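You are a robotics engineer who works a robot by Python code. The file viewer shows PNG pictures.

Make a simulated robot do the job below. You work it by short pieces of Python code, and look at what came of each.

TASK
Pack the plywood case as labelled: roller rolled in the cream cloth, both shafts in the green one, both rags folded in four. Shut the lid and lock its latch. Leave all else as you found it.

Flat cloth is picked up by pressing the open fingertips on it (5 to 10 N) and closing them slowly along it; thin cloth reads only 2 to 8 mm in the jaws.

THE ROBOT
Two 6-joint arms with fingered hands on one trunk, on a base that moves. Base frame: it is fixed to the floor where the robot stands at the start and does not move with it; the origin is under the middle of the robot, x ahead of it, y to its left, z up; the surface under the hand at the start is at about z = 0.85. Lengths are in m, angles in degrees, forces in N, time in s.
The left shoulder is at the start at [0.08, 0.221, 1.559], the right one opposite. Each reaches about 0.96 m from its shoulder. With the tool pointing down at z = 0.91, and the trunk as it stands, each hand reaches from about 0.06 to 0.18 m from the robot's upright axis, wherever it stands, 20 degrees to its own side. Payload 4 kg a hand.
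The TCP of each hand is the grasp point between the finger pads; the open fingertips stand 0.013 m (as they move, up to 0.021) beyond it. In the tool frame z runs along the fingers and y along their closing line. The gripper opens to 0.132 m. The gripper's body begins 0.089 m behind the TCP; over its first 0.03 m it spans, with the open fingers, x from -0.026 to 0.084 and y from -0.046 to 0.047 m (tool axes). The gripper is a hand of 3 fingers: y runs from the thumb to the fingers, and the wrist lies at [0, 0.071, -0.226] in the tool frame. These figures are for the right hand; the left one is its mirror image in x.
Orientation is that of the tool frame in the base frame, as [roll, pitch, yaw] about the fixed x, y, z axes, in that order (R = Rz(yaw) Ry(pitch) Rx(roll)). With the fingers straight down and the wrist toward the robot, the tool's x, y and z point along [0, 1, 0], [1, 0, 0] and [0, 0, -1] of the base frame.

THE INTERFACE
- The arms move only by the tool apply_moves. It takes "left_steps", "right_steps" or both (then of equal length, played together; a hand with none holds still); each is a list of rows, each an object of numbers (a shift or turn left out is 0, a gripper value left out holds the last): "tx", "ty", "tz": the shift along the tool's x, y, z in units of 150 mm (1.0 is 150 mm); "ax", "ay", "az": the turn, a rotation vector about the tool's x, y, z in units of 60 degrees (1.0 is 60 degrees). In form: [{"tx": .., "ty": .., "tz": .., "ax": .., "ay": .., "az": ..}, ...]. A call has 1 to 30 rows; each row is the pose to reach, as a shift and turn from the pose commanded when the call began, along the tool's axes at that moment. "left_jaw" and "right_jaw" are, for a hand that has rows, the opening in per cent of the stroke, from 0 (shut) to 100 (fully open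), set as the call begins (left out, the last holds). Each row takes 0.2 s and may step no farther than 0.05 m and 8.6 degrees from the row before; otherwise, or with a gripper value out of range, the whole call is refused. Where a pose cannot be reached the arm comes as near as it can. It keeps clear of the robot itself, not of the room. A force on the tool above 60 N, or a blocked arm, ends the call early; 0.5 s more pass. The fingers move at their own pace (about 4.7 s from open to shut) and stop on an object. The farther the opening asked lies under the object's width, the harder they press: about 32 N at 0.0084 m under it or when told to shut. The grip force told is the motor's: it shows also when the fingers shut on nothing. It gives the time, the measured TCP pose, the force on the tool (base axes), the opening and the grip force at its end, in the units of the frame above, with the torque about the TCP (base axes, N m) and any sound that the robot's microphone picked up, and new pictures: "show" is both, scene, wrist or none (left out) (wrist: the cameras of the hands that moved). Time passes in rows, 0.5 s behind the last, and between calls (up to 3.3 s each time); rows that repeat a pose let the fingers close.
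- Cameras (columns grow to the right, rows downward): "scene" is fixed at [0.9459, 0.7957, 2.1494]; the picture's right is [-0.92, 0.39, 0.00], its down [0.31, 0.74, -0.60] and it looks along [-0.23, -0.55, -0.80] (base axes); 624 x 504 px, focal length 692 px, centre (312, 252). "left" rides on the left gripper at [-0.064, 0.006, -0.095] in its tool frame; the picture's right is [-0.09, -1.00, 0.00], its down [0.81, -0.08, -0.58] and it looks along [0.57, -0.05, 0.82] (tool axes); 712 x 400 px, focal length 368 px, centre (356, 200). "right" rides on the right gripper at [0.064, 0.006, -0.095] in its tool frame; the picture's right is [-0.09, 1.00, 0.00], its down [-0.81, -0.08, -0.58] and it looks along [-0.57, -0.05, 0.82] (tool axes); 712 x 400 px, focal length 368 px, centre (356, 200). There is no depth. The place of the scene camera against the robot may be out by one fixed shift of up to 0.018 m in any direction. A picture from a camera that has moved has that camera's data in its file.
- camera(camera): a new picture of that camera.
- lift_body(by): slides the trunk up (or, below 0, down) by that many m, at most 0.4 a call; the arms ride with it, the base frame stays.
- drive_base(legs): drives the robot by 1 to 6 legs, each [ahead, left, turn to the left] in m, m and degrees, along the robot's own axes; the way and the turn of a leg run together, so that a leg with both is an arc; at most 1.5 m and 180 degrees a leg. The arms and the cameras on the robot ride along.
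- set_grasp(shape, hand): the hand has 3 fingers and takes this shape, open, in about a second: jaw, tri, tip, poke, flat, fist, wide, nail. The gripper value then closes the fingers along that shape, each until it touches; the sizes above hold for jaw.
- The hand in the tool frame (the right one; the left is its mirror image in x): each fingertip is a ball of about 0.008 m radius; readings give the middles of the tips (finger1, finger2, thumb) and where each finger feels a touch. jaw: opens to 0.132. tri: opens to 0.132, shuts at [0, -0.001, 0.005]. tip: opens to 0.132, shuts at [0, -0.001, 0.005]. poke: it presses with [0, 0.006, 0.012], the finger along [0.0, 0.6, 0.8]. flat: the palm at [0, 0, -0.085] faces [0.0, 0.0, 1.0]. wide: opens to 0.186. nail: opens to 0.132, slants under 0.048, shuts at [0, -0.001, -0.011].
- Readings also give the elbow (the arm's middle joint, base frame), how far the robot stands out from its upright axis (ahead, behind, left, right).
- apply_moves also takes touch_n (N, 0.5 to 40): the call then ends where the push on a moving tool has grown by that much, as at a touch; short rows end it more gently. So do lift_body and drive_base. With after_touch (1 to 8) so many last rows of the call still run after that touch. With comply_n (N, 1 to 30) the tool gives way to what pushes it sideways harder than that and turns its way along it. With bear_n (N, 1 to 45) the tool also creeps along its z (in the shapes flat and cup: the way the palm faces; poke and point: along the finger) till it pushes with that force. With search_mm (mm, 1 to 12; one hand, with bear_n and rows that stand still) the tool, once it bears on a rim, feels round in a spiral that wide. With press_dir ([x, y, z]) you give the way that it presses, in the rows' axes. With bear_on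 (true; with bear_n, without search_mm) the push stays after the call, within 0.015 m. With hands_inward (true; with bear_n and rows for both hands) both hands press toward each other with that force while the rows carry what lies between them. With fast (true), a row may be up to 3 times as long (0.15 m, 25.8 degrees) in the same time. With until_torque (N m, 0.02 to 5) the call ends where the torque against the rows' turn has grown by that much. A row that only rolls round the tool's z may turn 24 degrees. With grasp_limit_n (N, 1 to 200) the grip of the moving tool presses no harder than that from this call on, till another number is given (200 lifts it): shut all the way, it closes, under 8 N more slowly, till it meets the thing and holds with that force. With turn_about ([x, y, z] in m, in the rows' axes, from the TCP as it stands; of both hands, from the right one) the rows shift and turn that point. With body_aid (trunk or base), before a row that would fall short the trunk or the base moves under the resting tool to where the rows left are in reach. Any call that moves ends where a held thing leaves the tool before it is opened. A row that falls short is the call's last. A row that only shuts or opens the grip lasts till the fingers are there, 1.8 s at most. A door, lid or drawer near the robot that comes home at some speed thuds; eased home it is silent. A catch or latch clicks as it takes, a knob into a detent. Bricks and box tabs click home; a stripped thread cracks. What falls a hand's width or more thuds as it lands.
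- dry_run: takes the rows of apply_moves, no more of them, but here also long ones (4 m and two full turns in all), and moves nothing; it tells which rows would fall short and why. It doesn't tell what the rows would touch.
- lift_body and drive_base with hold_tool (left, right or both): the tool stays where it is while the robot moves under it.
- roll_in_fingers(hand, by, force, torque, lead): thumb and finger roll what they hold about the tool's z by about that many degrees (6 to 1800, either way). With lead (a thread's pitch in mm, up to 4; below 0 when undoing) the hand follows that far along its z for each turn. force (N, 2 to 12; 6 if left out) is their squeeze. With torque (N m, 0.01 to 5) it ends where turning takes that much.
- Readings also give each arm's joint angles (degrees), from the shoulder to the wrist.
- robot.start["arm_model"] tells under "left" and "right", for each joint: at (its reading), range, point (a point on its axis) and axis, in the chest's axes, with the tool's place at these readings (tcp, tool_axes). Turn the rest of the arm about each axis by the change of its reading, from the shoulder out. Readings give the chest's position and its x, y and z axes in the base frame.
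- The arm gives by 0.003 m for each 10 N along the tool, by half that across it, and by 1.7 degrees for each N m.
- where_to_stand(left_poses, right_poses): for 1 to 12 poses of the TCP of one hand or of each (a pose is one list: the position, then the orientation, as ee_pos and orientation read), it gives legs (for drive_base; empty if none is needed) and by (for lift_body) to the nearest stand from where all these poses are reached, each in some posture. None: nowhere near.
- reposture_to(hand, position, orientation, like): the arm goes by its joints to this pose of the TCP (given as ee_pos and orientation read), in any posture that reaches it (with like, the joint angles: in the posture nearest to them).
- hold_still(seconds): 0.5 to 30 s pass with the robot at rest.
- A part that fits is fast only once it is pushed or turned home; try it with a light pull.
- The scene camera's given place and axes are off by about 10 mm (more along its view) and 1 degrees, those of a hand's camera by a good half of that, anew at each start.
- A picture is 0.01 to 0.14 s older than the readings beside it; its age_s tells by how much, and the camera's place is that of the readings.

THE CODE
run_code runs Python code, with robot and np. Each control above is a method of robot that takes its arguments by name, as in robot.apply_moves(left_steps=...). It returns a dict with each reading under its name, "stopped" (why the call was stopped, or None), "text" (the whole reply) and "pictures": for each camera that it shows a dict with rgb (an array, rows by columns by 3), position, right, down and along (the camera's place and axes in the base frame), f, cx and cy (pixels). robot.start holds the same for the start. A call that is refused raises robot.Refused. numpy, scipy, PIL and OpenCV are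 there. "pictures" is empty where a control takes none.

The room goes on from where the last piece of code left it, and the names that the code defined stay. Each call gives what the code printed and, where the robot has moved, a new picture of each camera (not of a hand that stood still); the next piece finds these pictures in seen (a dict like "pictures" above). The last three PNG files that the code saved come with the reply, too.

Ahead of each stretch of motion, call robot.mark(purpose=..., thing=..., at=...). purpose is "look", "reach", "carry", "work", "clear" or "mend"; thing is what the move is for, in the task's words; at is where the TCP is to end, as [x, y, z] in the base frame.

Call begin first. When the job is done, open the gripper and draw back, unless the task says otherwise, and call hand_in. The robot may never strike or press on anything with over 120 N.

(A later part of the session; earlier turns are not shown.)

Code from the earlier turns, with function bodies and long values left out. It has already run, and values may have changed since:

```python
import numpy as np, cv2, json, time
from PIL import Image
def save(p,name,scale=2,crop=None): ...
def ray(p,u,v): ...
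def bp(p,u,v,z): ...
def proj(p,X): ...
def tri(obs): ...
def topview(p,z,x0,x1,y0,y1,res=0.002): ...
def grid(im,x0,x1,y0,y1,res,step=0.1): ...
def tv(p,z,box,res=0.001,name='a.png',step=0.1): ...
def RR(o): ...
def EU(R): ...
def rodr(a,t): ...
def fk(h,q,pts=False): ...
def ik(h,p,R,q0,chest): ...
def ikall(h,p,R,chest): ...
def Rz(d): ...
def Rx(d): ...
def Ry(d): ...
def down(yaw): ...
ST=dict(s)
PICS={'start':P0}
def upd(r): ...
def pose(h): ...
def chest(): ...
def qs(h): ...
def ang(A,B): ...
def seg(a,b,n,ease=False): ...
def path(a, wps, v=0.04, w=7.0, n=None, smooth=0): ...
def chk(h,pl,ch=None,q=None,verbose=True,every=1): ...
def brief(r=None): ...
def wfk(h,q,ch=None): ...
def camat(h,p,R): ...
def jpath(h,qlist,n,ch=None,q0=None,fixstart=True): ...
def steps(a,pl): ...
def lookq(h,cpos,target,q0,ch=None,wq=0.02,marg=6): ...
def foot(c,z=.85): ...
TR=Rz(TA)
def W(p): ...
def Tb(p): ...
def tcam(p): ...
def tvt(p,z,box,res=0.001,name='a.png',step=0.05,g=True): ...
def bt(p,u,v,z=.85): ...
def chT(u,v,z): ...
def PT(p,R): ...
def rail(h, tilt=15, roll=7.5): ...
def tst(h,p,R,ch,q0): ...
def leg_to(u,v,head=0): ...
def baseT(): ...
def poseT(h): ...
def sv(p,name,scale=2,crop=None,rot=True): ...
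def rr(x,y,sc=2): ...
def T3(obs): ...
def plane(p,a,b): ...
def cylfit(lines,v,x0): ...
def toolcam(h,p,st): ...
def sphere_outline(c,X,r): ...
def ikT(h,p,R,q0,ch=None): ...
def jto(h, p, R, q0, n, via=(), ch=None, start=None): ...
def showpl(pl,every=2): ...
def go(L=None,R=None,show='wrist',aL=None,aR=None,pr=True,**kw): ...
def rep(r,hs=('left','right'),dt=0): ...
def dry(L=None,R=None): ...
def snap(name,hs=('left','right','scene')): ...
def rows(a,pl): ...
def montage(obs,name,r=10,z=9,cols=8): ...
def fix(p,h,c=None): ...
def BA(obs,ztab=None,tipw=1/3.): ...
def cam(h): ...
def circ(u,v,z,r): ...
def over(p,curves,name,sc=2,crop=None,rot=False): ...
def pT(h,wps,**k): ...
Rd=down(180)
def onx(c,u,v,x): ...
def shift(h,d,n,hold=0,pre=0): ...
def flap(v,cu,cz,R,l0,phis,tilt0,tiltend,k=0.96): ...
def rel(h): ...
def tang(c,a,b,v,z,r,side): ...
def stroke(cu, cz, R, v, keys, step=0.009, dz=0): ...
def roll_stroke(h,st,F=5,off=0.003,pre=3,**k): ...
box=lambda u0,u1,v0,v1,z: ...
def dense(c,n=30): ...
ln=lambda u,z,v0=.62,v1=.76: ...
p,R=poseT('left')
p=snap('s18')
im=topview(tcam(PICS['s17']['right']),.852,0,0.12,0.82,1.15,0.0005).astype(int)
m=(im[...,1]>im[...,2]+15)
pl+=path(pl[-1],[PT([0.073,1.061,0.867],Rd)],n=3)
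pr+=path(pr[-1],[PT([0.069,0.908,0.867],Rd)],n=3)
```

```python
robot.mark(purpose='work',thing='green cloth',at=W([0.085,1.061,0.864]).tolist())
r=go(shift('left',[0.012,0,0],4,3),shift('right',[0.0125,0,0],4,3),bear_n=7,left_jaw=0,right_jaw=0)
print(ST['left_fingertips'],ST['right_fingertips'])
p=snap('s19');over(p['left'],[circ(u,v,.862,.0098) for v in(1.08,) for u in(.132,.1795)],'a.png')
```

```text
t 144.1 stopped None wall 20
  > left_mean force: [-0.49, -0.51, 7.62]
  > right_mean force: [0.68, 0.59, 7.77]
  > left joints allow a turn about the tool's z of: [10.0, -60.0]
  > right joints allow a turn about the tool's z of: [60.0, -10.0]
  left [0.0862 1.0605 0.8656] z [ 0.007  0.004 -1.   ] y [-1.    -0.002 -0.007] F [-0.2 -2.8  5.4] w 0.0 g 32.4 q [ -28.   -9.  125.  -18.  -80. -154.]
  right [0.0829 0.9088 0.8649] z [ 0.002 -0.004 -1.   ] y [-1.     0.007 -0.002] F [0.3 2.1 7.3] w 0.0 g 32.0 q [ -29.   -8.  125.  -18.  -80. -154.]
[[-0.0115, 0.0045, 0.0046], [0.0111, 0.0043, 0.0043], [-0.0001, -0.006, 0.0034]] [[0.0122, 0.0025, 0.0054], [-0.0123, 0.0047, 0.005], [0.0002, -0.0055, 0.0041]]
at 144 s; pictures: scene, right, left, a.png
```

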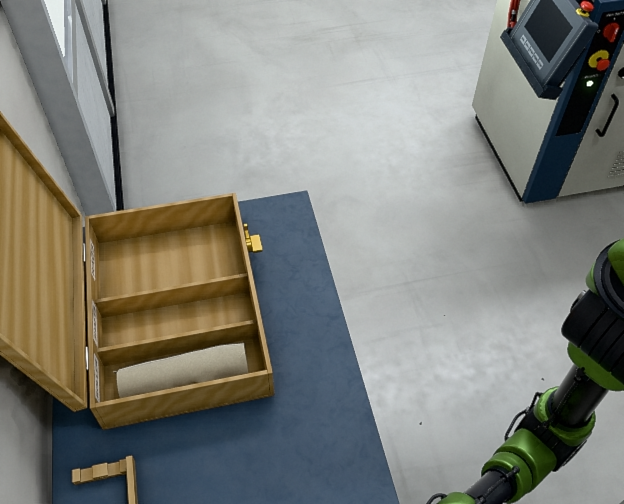

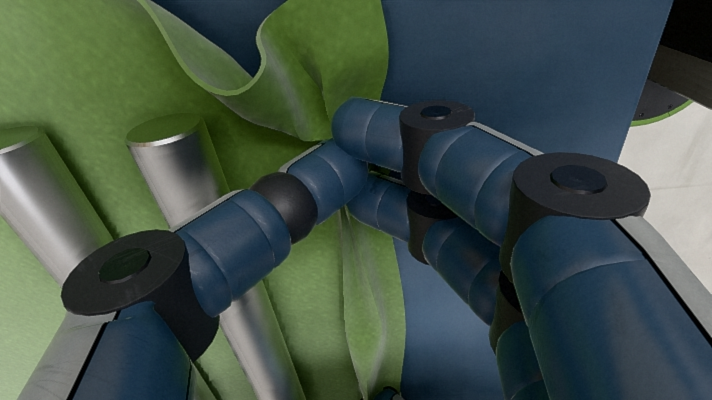

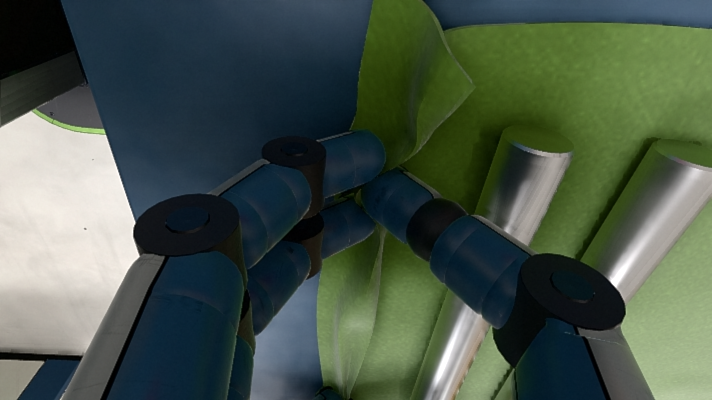

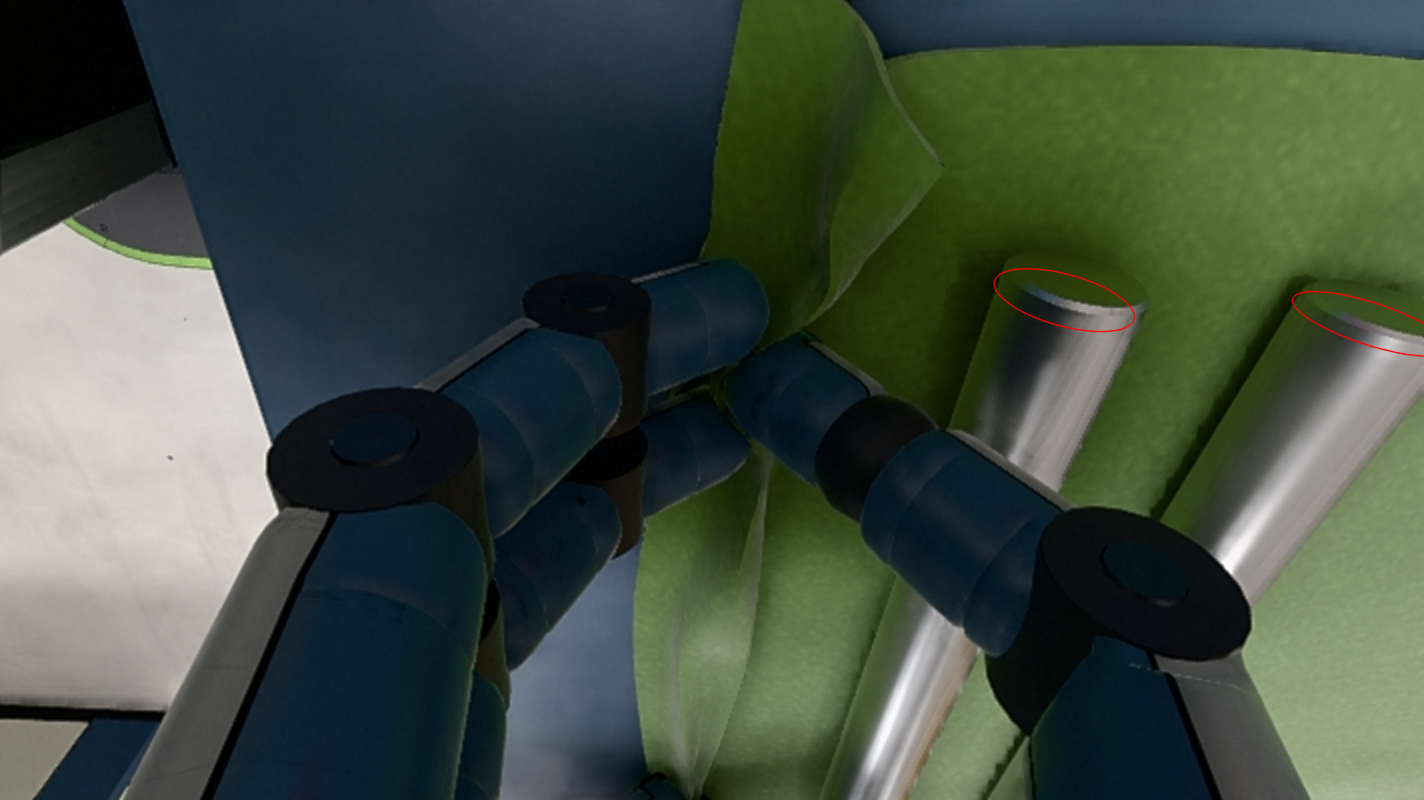

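```python
NP=np.array([(0.087,0.869),(0.089,0.878),(0.095,0.886),(0.104,0.891),(0.115,0.894),(0.126,0.894),(0.136,0.893),(0.145,0.892),(0.153,0.891),(0.161,0.890),(0.168,0.889),(0.175,0.888),(0.182,0.8875),(0.188,0.887),(0.194,0.886),(0.199,0.8845),(0.203,0.883)])
def flap2(v0,v1,du):
    out=[]
    for i,(u,z) in enumerate(NP):
        t=np.clip((i-1)/11,0,1)*28;Rr=Ry(t)@down(180);v=v0+(v1-v0)*min(1,(i+1)/3)
        out.append(PT(np.array([u+du,v,z])-Rr@[0,-0.001,0.0045],Rr))
    return out
pl=flap2(1.0605,1.0595,0.001);pr=flap2(0.9088,0.910,-0.001);chk('left',pl);chk('right',pr)
robot.mark(purpose='work',thing='green cloth',at=pl[-1][0].tolist())
if dry(pl,pr):
    r=go(pl,pr);p=snap('s20');save(p['left'],'a.png',2);save(p['right'],'b.png',2)
```

```text
left n 17 bad [] qend [ -16.   26.   86.   -3. -100. -165.] min [ -27.   -7.   86.  -18. -103. -165.] max [ -16.   26.  126.   -3.  -82. -155.]
right n 17 bad [] qend [ -17.   26.   86.   -3. -100. -165.] min [ -28.   -7.   86.  -17. -103. -165.] max [ -17.   26.  126.   -3.  -82. -155.]
t 148.2 stopped None wall 37
  > left joints allow a turn about the tool's z of: [10.0, -50.0]
  > right joints allow a turn about the tool's z of: [50.0, -10.0]
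  left [0.2036 1.0604 0.8837] z [-0.476  0.004 -0.88 ] y [-0.88  -0.     0.476] F [-0.4 -1.2  0.6] w 0.0 g 31.7 q [ -16.   24.   88.   -4. -101. -165.]
  right [0.2019 0.9098 0.8841] z [-0.471 -0.002 -0.882] y [-0.882 -0.001  0.471] F [ 1.  -0.3  1.6] w 0.0 g 32.0 q [ -17.   25.   88.   -4. -101. -165.]
at 148 s; pictures: scene, right, left, a.png, b.png
```

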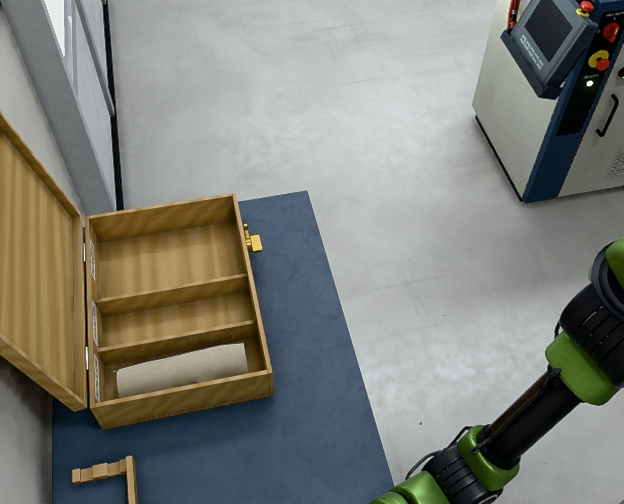

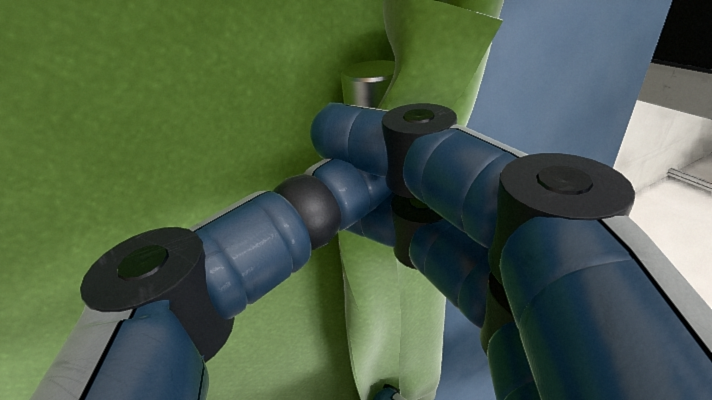

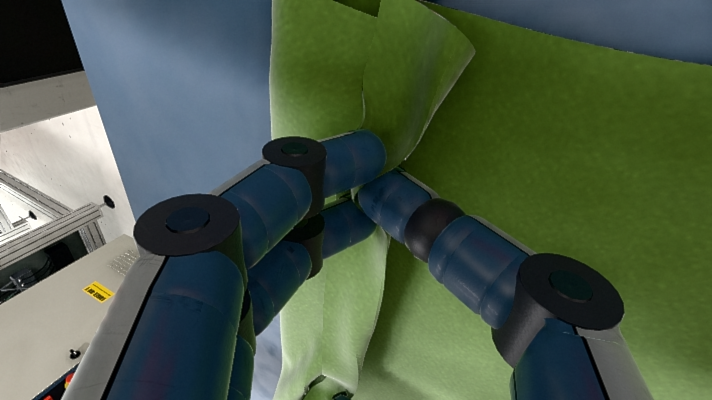

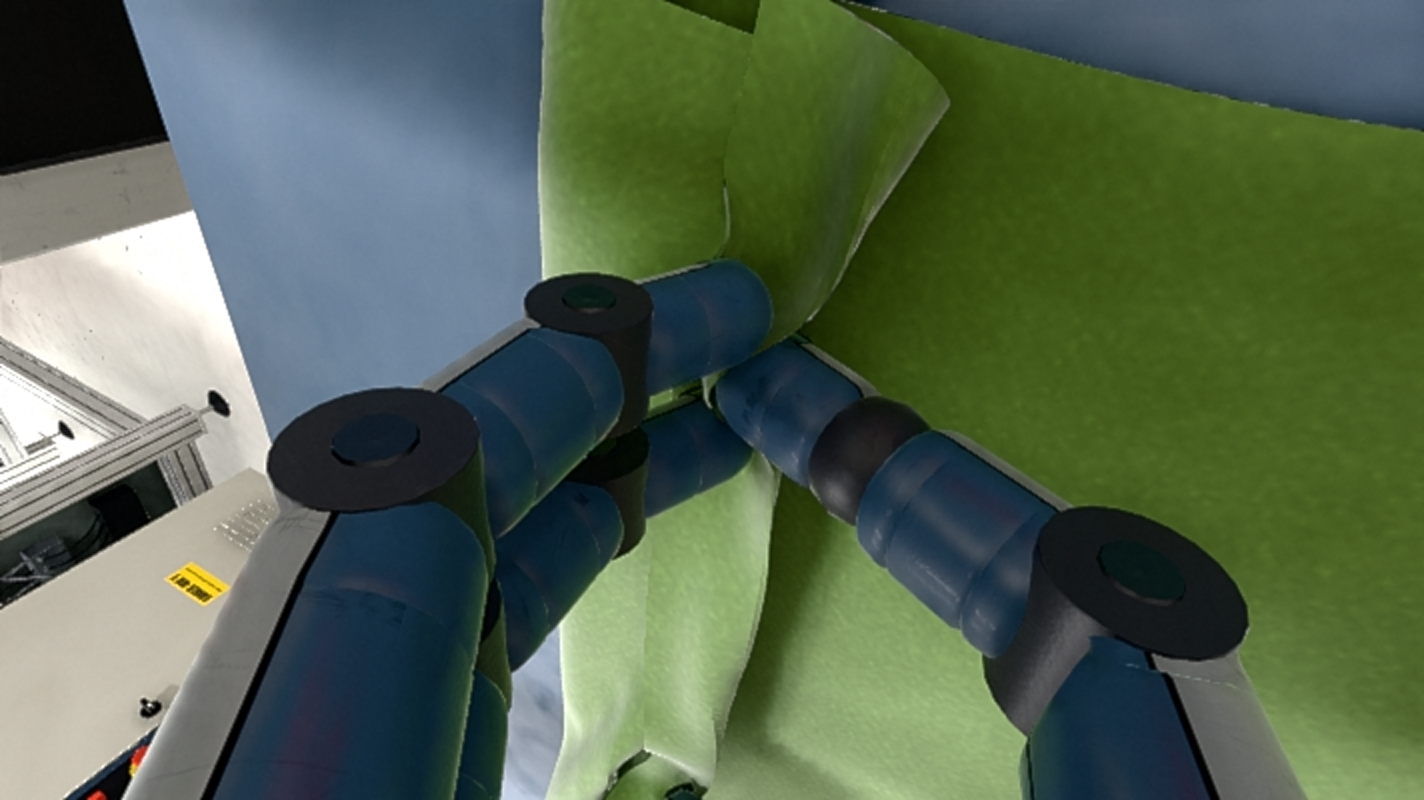

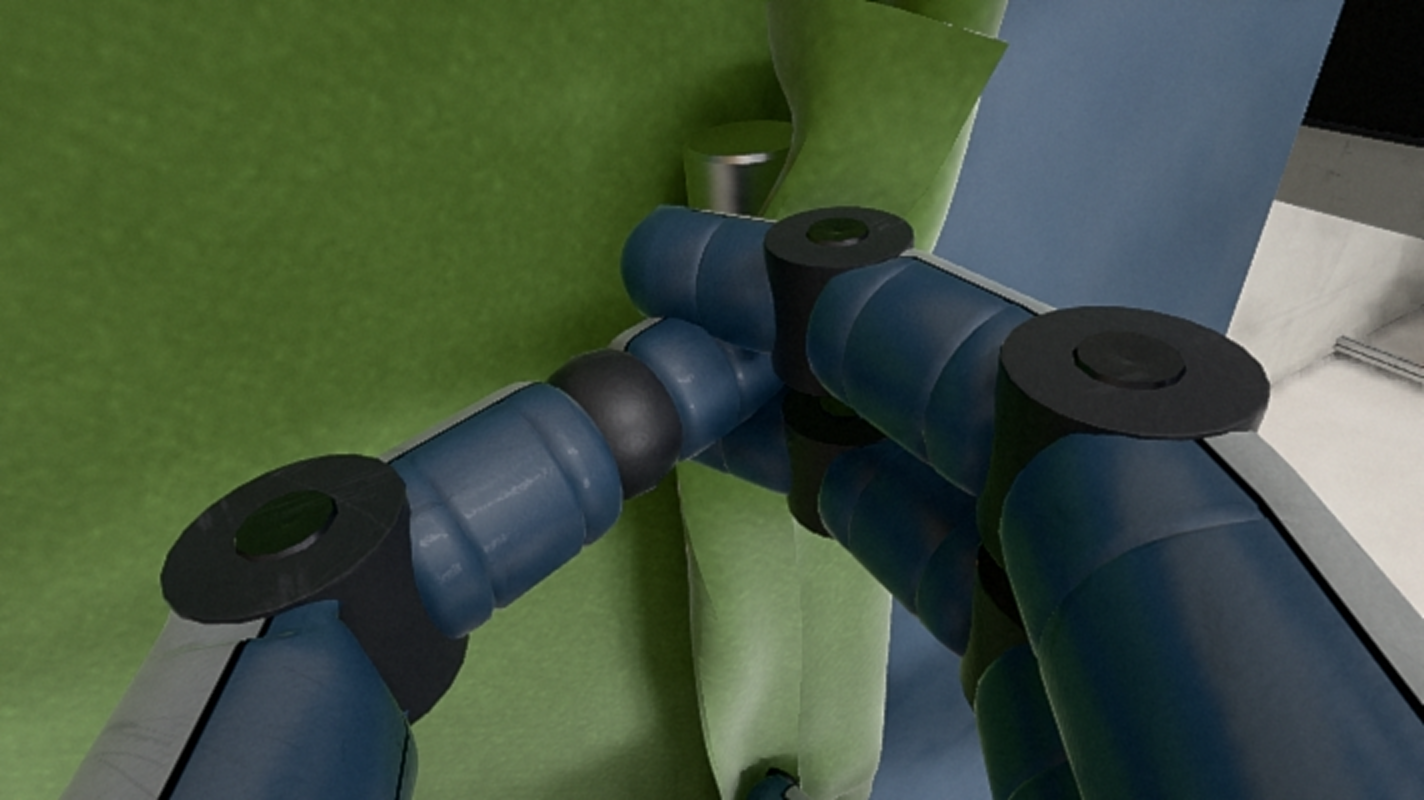

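```python
Lc,Rc=p['left'],p['right']
print('B right end',bt(Rc,371,72,.862))
print('A back L',[round(tang(Lc,(271,20),(271,130),v,.863,.0115,1),4) for v in(1.04,1.08,1.11)],[round(tang(Lc,(280,310),(283,360),v,.863,.0115,1),4) for v in(.95,1.0)])
print('A back R',[round(tang(Rc,(445,305),(440,385),v,.863,.0115,1),4) for v in(.95,1.0,1.04)],[round(tang(Rc,(488,55),(468,124),v,.863,.0115,1),4) for v in(.87,.9)])
print(ST['right_fingertips'],ST['left_fingertips'])
```

```text
B right end [0.1824 0.8905 0.862 ]
A back L [np.float64(0.1626), np.float64(0.1648), np.float64(0.1664)] [np.float64(0.1644), np.float64(0.1638)]
A back R [np.float64(0.1637), np.float64(0.1638), np.float64(0.1638)] [np.float64(0.1466), np.float64(0.1548)]
[[0.0126, -0.0034, 0.0022], [-0.0116, -0.0022, 0.0019], [-0.0009, 0.0023, 0.0003]] [[-0.0125, 0.0051, 0.0048], [0.0111, 0.0043, 0.0043], [0.0004, -0.0047, 0.0047]]
at 148 s; pictures: none, as the robot has not moved
```

```python
def more(h):
    p,R=poseT(h);return pT(h,[(p+[0.012,0,-0.002],R),(p+[0.021,0,-0.009],R)],n=5,smooth=1)
r=go(more('left'),more('right'),show=None)
def rel(h):
    p,R=poseT(h)
    a=pT(h,[(p+[0.016,0,0.001],R)],n=5)
    return a+path(a[-1],[PT(p+[0.034,0,0.02],R),PT(p+[0.03,0,0.06],Ry(12)@down(180))],n=6,smooth=1)
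pl=rel('left');pr=rel('right')
robot.mark(purpose='clear',thing='green cloth',at=pl[-1][0].tolist())
if dry(pl,pr):
    r=go(pl,pr,left_jaw=23,right_jaw=30);p=snap('s21');save(p['left'],'a.png',2);save(p['right'],'b.png',2)
    print(ST['right_fingertips'],ST['left_fingertips'])
```

```text
t 149.8 stopped None wall 11
  > left joints allow a turn about the tool's z of: [0.0, -60.0]
  > right joints allow a turn about the tool's z of: [60.0, 0.0]
  left [0.2253 1.0599 0.8743] z [-0.477  0.004 -0.879] y [-0.879 -0.     0.477] F [-0.6 -0.7  0.6] w 0.0 g 32.1 q [ -15.   27.   82.   -3.  -98. -165.]
  right [0.2231 0.9093 0.8745] z [-0.473 -0.002 -0.881] y [-0.881 -0.001  0.473] F [ 1.1 -0.6  1.8] w 0.0 g 32.5 q [ -16.   28.   81.   -3.  -97. -165.]
t 153.1 stopped None wall 14
  > left joints allow a turn about the tool's z of: [0.0, -60.0]
  > right joints allow a turn about the tool's z of: [60.0, 0.0]
  left [0.255  1.0601 0.9348] z [-0.208 -0.003 -0.978] y [-0.978  0.002  0.208] F [-0.6 -0.6 -0.2] w 0.0313 g 0.0 q [ -16.   25.   96.   -8.  -94. -166.]
  right [0.2529 0.9095 0.9353] z [-0.208 -0.002 -0.978] y [-0.978 -0.003  0.208] F [ 0.6 -0.4  0.6] w 0.0397 g 0.0 q [ -17.   26.   96.   -8.  -94. -166.]
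[[0.0126, 0.0278, 0.0048], [-0.0122, 0.0281, 0.0045], [0.0002, -0.0295, 0.0041]] [[-0.0125, 0.0225, 0.0048], [0.0129, 0.0228, 0.005], [-0.0003, -0.0242, 0.0042]]
at 153 s; pictures: scene, right, left, a.png, b.png
```

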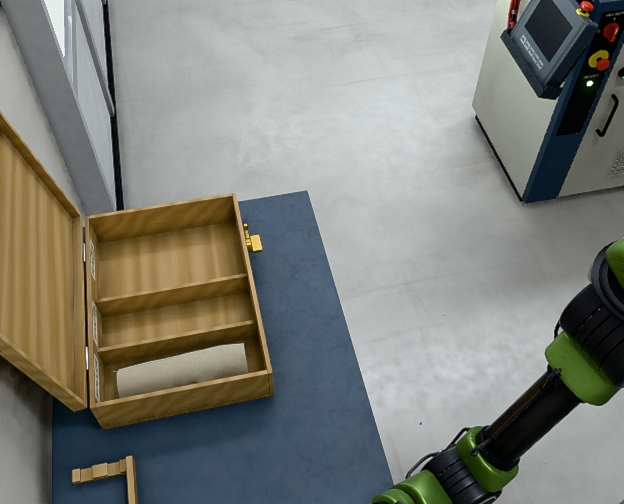

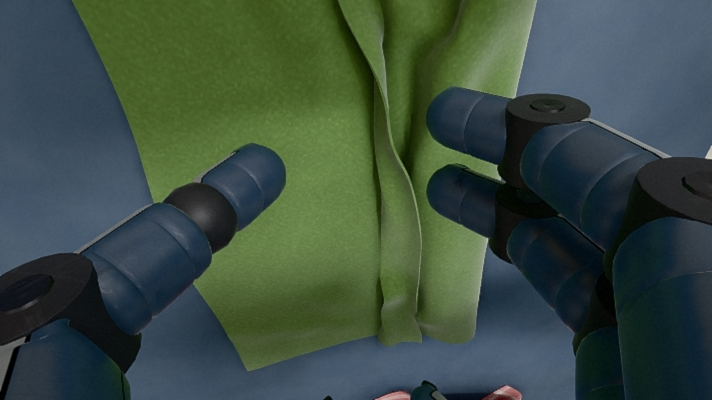

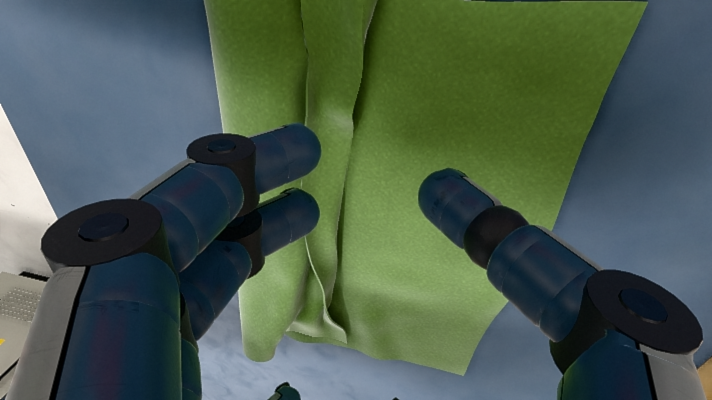

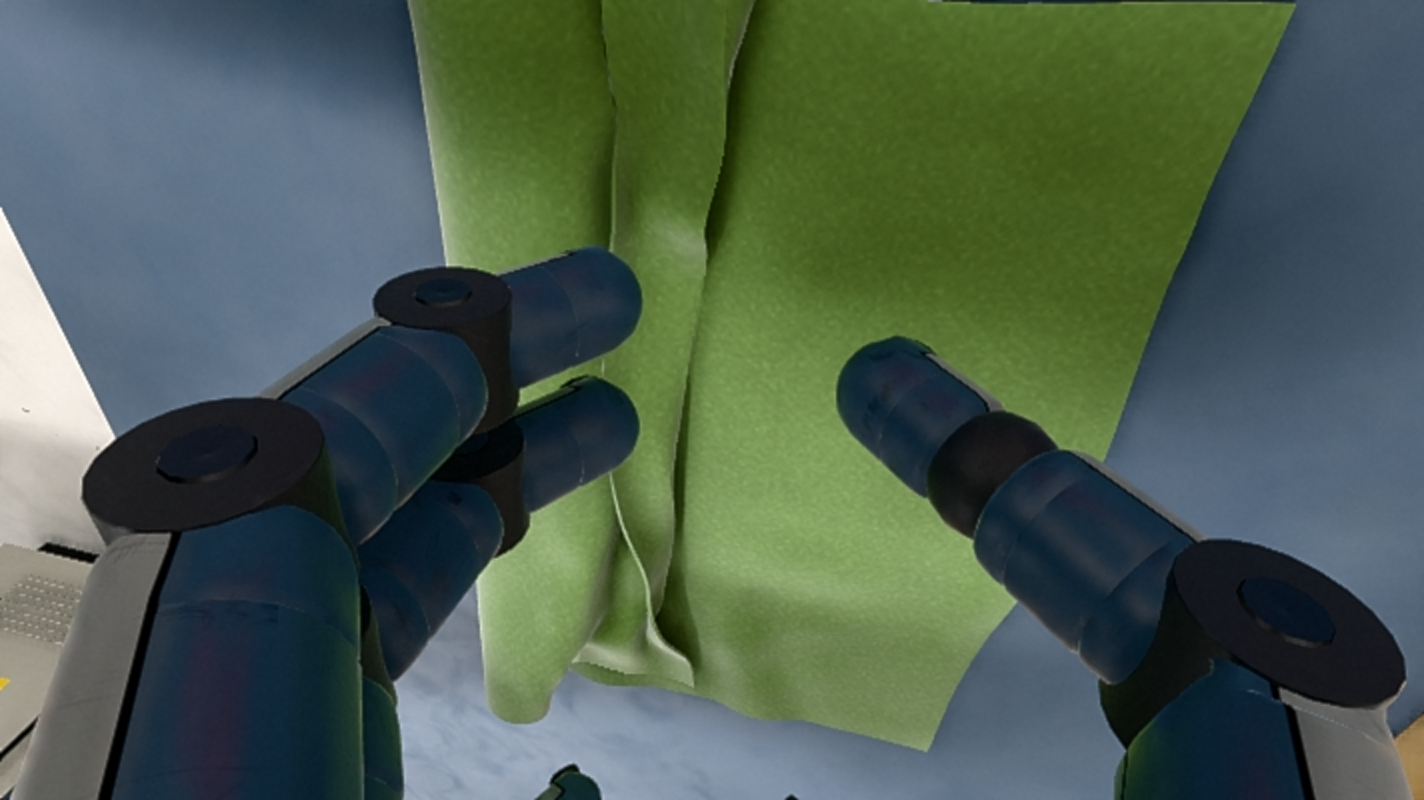

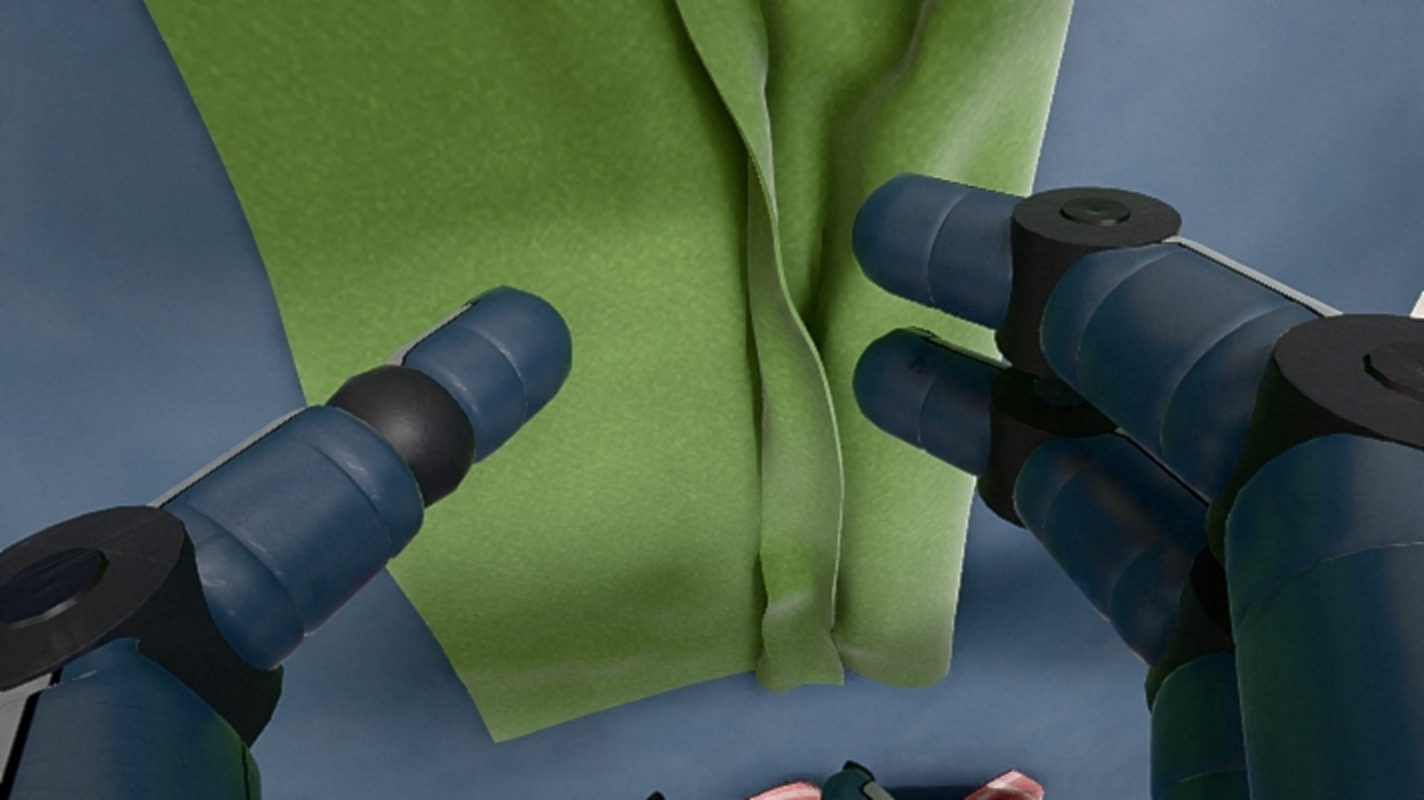

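```python
Lc,Rc=p['left'],p['right']
print('A back L',[round(tang(Lc,(205,2),(222,130),v,.863,.0115,1),4) for v in(1.0,1.04,1.08)])
print('A back R',[round(tang(Rc,(487,240),(477,320),v,.863,.0115,1),4) for v in(.95,1.0,1.04)],[round(tang(Rc,(536,2),(516,95),v,.863,.0115,1),4) for v in(.87,.9)])
print('far edge',bt(Lc,647,2,.852),bt(Lc,465,375,.852),bt(Rc,248,371,.852),bt(Rc,135,145,.852))
tvt(Lc,.868,(0.12,0.36,0.82,1.15),0.0004,'a.png',0.02)
tvt(Rc,.868,(0.12,0.36,0.82,1.15),0.0004,'b.png',0.02)
```

```text
A back L [np.float64(0.1781), np.float64(0.1782), np.float64(0.1783)]
A back R [np.float64(0.1786), np.float64(0.1779), np.float64(0.1774)] [np.float64(0.17), np.float64(0.1719)]
far edge [0.3408 1.1152 0.852 ] [0.34   0.8531 0.852 ] [0.3386 1.1107 0.852 ] [0.3395 0.9224 0.852 ]
at 153 s; pictures: a.png, b.png
```

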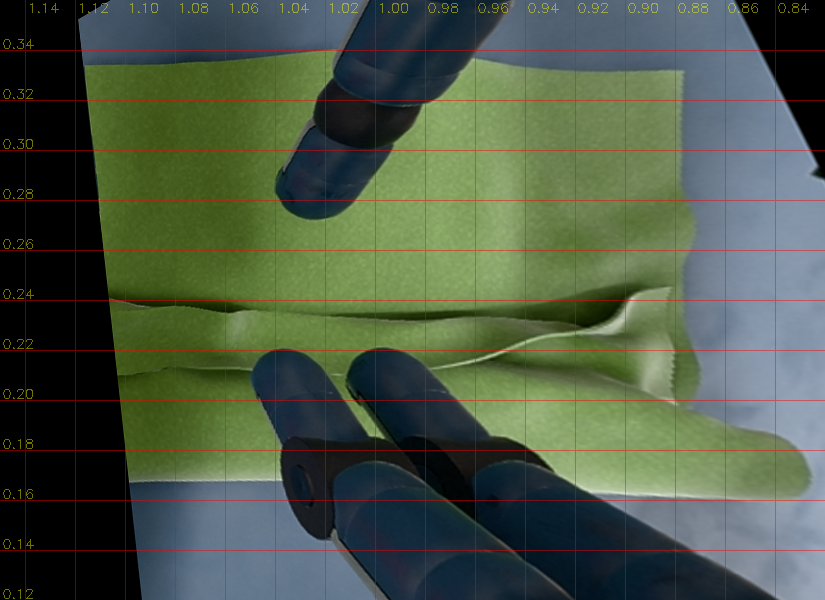

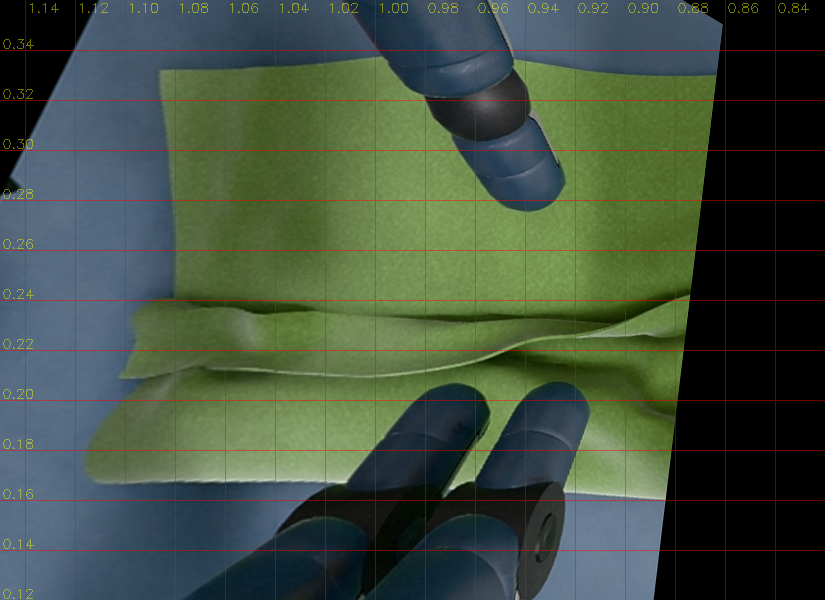

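```python
SK=np.array([[0.0146,0.005],[0.030,-0.0126],[0.0389,-0.0474]]);SR=np.array([0.008,0.008,0.0095])
KEY2=[(0,52,38),(0,41,41),(1,41,47),(1,16,57),(1.9,15,58)]
st,adv,al=stroke(0.198,0.8635,0.0115,0.986,KEY2,0.0075);print(len(st),adv,al.round())
print([Tb(p).round(3).tolist() for p,R in st]);chk('left',st,q=np.array([-35,0,0,115,-45,-45,-130.]))
p0=Tb(st[0][0]);R0=TR.T@st[0][1]
pl=pT('left',[(p0+[0.01,0.02,0.035],Ry(-25)@down(180))],n=7)
pl+=path(pl[-1],[PT(p0+[0,0,0.004],R0)],n=4)
pr=pT('right',[([0.26,0.83,0.94],down(172))],n=5);pr+=path(pr[-1],[PT([0.27,0.80,0.935],down(165))],n=6)
chk('left',pl);chk('right',pr)
robot.mark(purpose='reach',thing='shafts in the green cloth',at=st[0][0].tolist())
if dry(pl,pr):
    r=go(pl,pr,left_jaw=10,right_jaw=50);print(ST['left_fingertips']);p=snap('s22');save(p['right'],'a.png',2)
```

```text
20 0.06430539087562727 [ 0.  8.  7.  6.  5.  4.  3.  3.  5. 11. 17. 17. 17. 17. 17. 17. 17. 17. 17. 17.]
[[0.206, 0.986, 0.896], [0.211, 0.986, 0.896], [0.218, 0.986, 0.896], [0.224, 0.986, 0.896], [0.231, 0.986, 0.896], [0.237, 0.986, 0.896], [0.244, 0.986, 0.896], [0.25, 0.986, 0.896], [0.255, 0.986, 0.897], [0.259, 0.986, 0.899], [0.262, 0.986, 0.9], [0.27, 0.986, 0.899], [0.277, 0.986, 0.899], [0.284, 0.986, 0.898], [0.291, 0.986, 0.897], [0.298, 0.986, 0.896], [0.305, 0.986, 0.895], [0.312, 0.986, 0.894], [0.319, 0.986, 0.893], [0.326, 0.986, 0.892]]
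left n 20 bad [] qend [ -31.    5.   86. -102.  -32.  -81.] min [ -39.   -5.   86. -102.  -48. -125.] max [-31.   5. 111. -57. -32. -81.]
left n 11 bad [] qend [ -39.   -5.  111.  -56.  -48. -126.] min [ -39.   -5.  100.  -56.  -90. -165.] max [ -18.   22.  116.  -10.  -48. -126.]
right n 11 bad [] qend [  -7.   19.  104.  -14.  -85. -162.] min [ -16.   18.   97.  -14.  -92. -166.] max [  -7.   24.  106.   -9.  -85. -162.]
t 156.0 stopped None wall 5
  > left joints allow a turn about the tool's z of: [30.0, -100.0]
  > right joints allow a turn about the tool's z of: [70.0, -10.0]
  left [0.2068 0.9862 0.8998] z [ 0.616  0.005 -0.788] y [-0.788 -0.001 -0.616] F [-0.4  1.5 -0.5] w 0.0127 g 0.0 q [ -39.   -5.  112.  -57.  -49. -125.]
  right [0.269  0.7995 0.9346] z [-0.006 -0.    -1.   ] y [-0.966  0.259  0.005] F [ 0.1  0.  -0.3] w 0.0651 g 0.0 q [  -7.   18.  105.  -14.  -86. -162.]
[[-0.0123, 0.0154, 0.0045], [0.0119, 0.015, 0.0051], [-0.0002, -0.0149, 0.0036]]
at 156 s; pictures: scene, right, left, a.png
```

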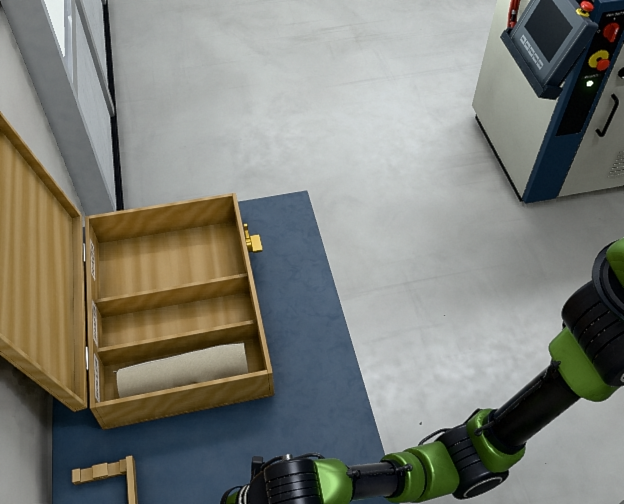

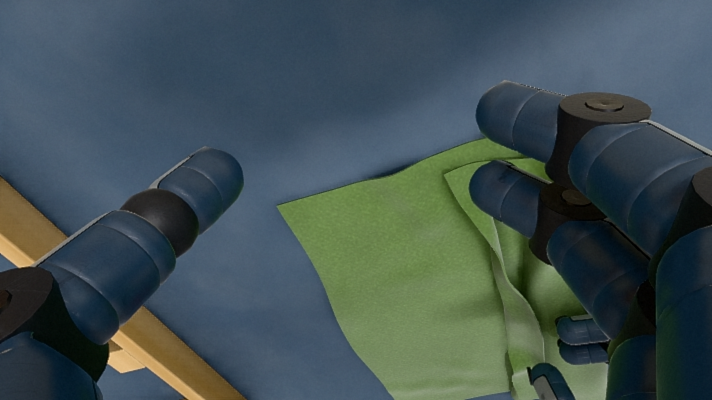

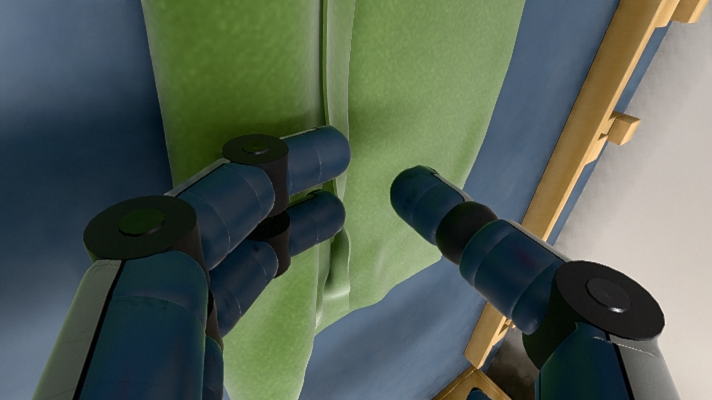

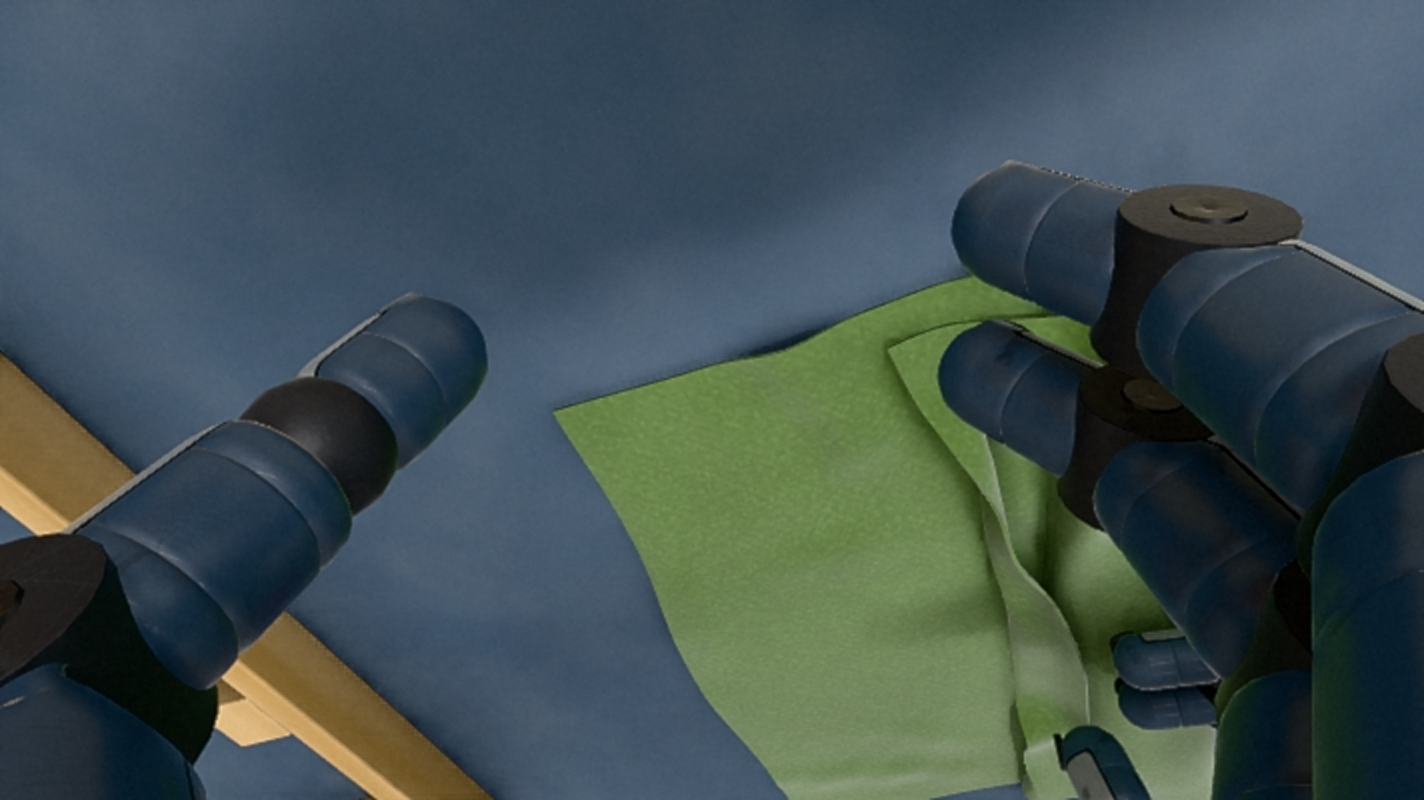

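```python
robot.mark(purpose='work',thing='shafts in the green cloth',at=st[-1][0].tolist())
r=roll_stroke('left',st[:9],F=6,off=0.003)
p=snap('s23');save(p['right'],'a.png',2);save(p['left'],'b.png',2);print(ST['left_fingertips'])
```

```text
t 158.8 stopped None wall 20
  > left_touch: [[-0.0121, 0.0389, -0.0046], -, -]
  > left joints allow a turn about the tool's z of: [20.0, -310.0]
  left [0.2538 0.9849 0.8964] z [ 0.75  -0.006 -0.661] y [-0.661  0.003 -0.75 ] F [-1.   0.6  7.5] w 0.0133 g 0.0 q [ -36.   -3.  102.  -75.  -38. -108.]
nominal end [0.2553 0.986  0.8972]
[[-0.0117, 0.0142, 0.0064], [0.0119, 0.015, 0.0051], [-0.0002, -0.0149, 0.0036]]
at 159 s; pictures: scene, left, a.png, b.png
```

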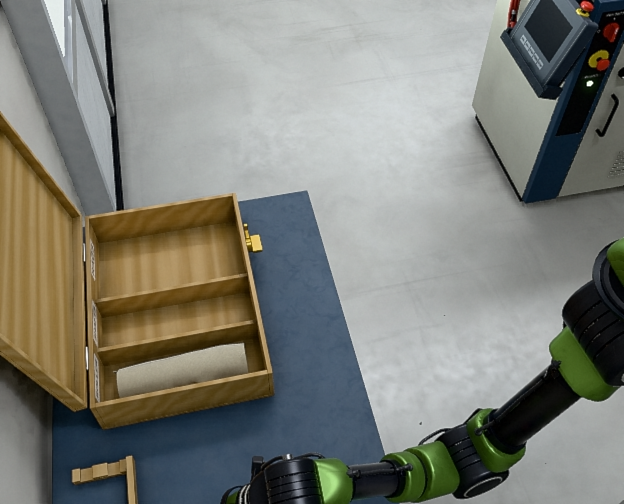

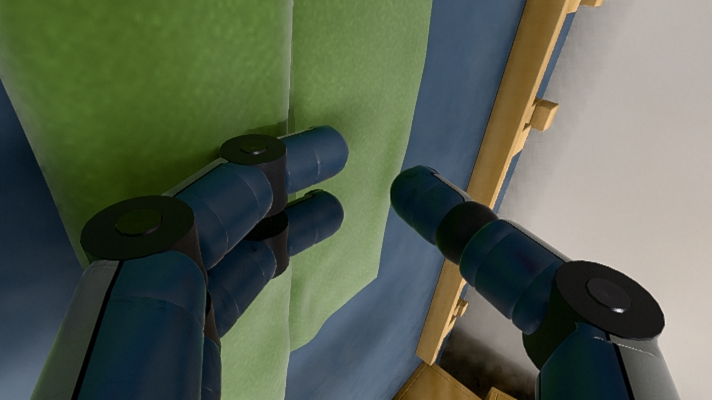

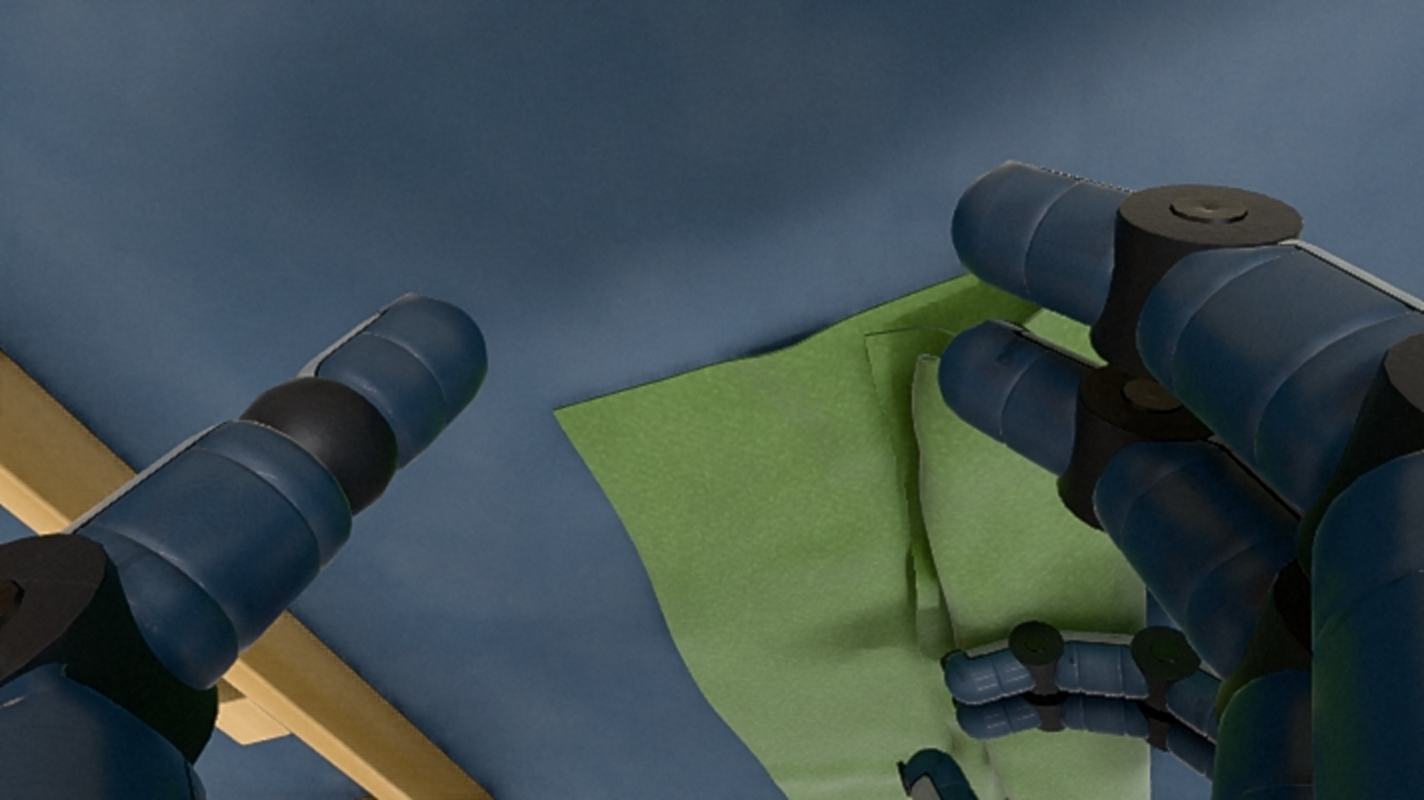

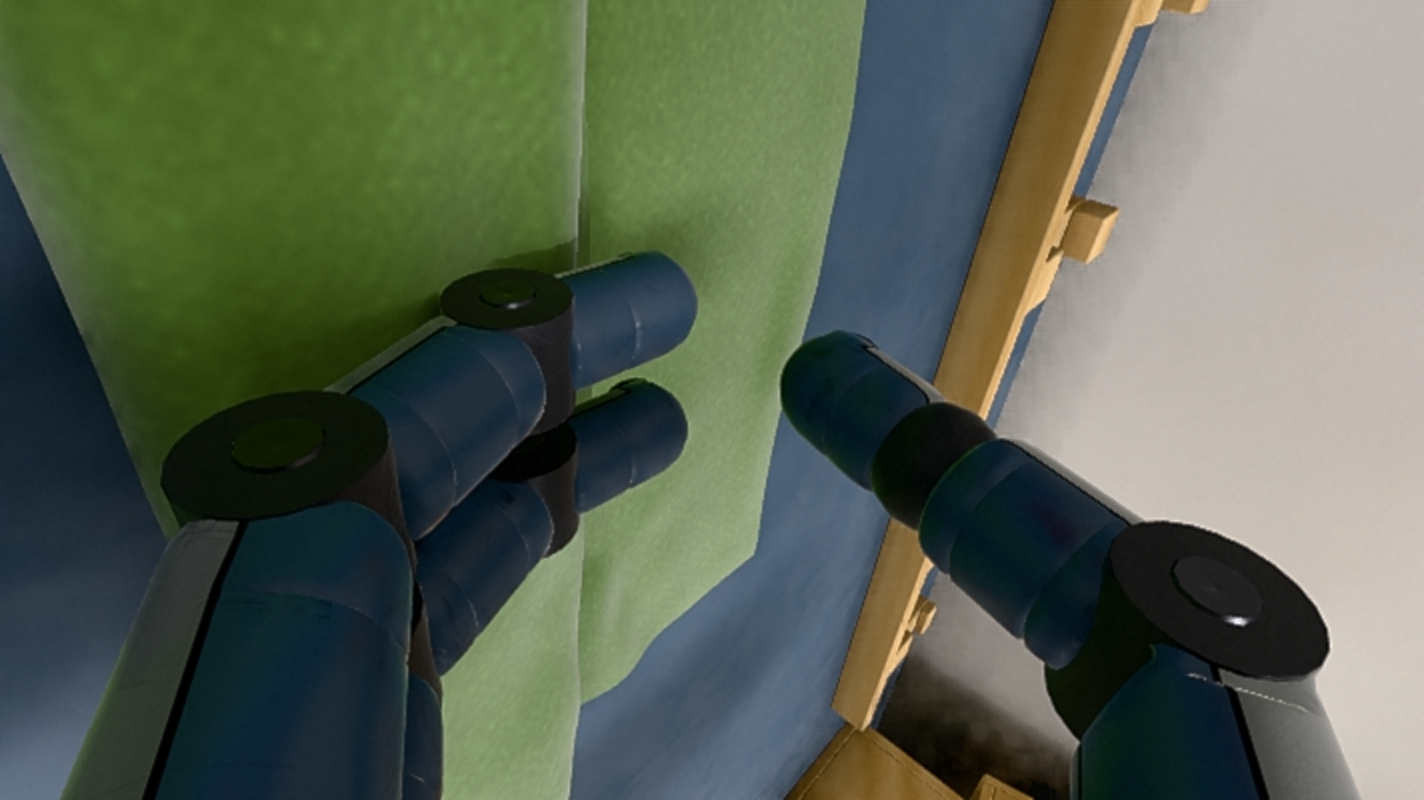

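```python
Lc,Rc=p['left'],p['right']
print('A',tang(Lc,(0.5,77),(84,267),1.0,.863,.0115,1),tang(Rc,(573,295),(575,398),1.0,.863,.0115,1),'B',tang(Lc,(293,2),(286,398),.986,.8635,.0115,-1))
cur=pose('left');dz=cur[0][2]-st[8][0][2]
pl=[(p_+[0,0,dz],R) for p_,R in st[9:]]
r=go(pl,bear_n=6,press_dir=(cur[1].T@[0,0,-1.]).tolist());print('nominal',Tb(st[-1][0]))
p=snap('s24');save(p['right'],'a.png',2);save(p['left'],'b.png',2)
```

```text
A 0.19861433012872978 0.19901638614669037 B 0.2364638289579012
t 165.1 stopped None wall 54
  > left joints allow a turn about the tool's z of: [30.0, -310.0]
  left [0.325  0.9871 0.8955] z [ 0.849  0.004 -0.528] y [-0.528 -0.    -0.849] F [-1.1  1.5 -1.2] w 0.0133 g 0.1 q [ -32.    5.   88. -101.  -33.  -82.]
nominal [0.3258 0.986  0.8924]
at 165 s; pictures: scene, left, a.png, b.png
```

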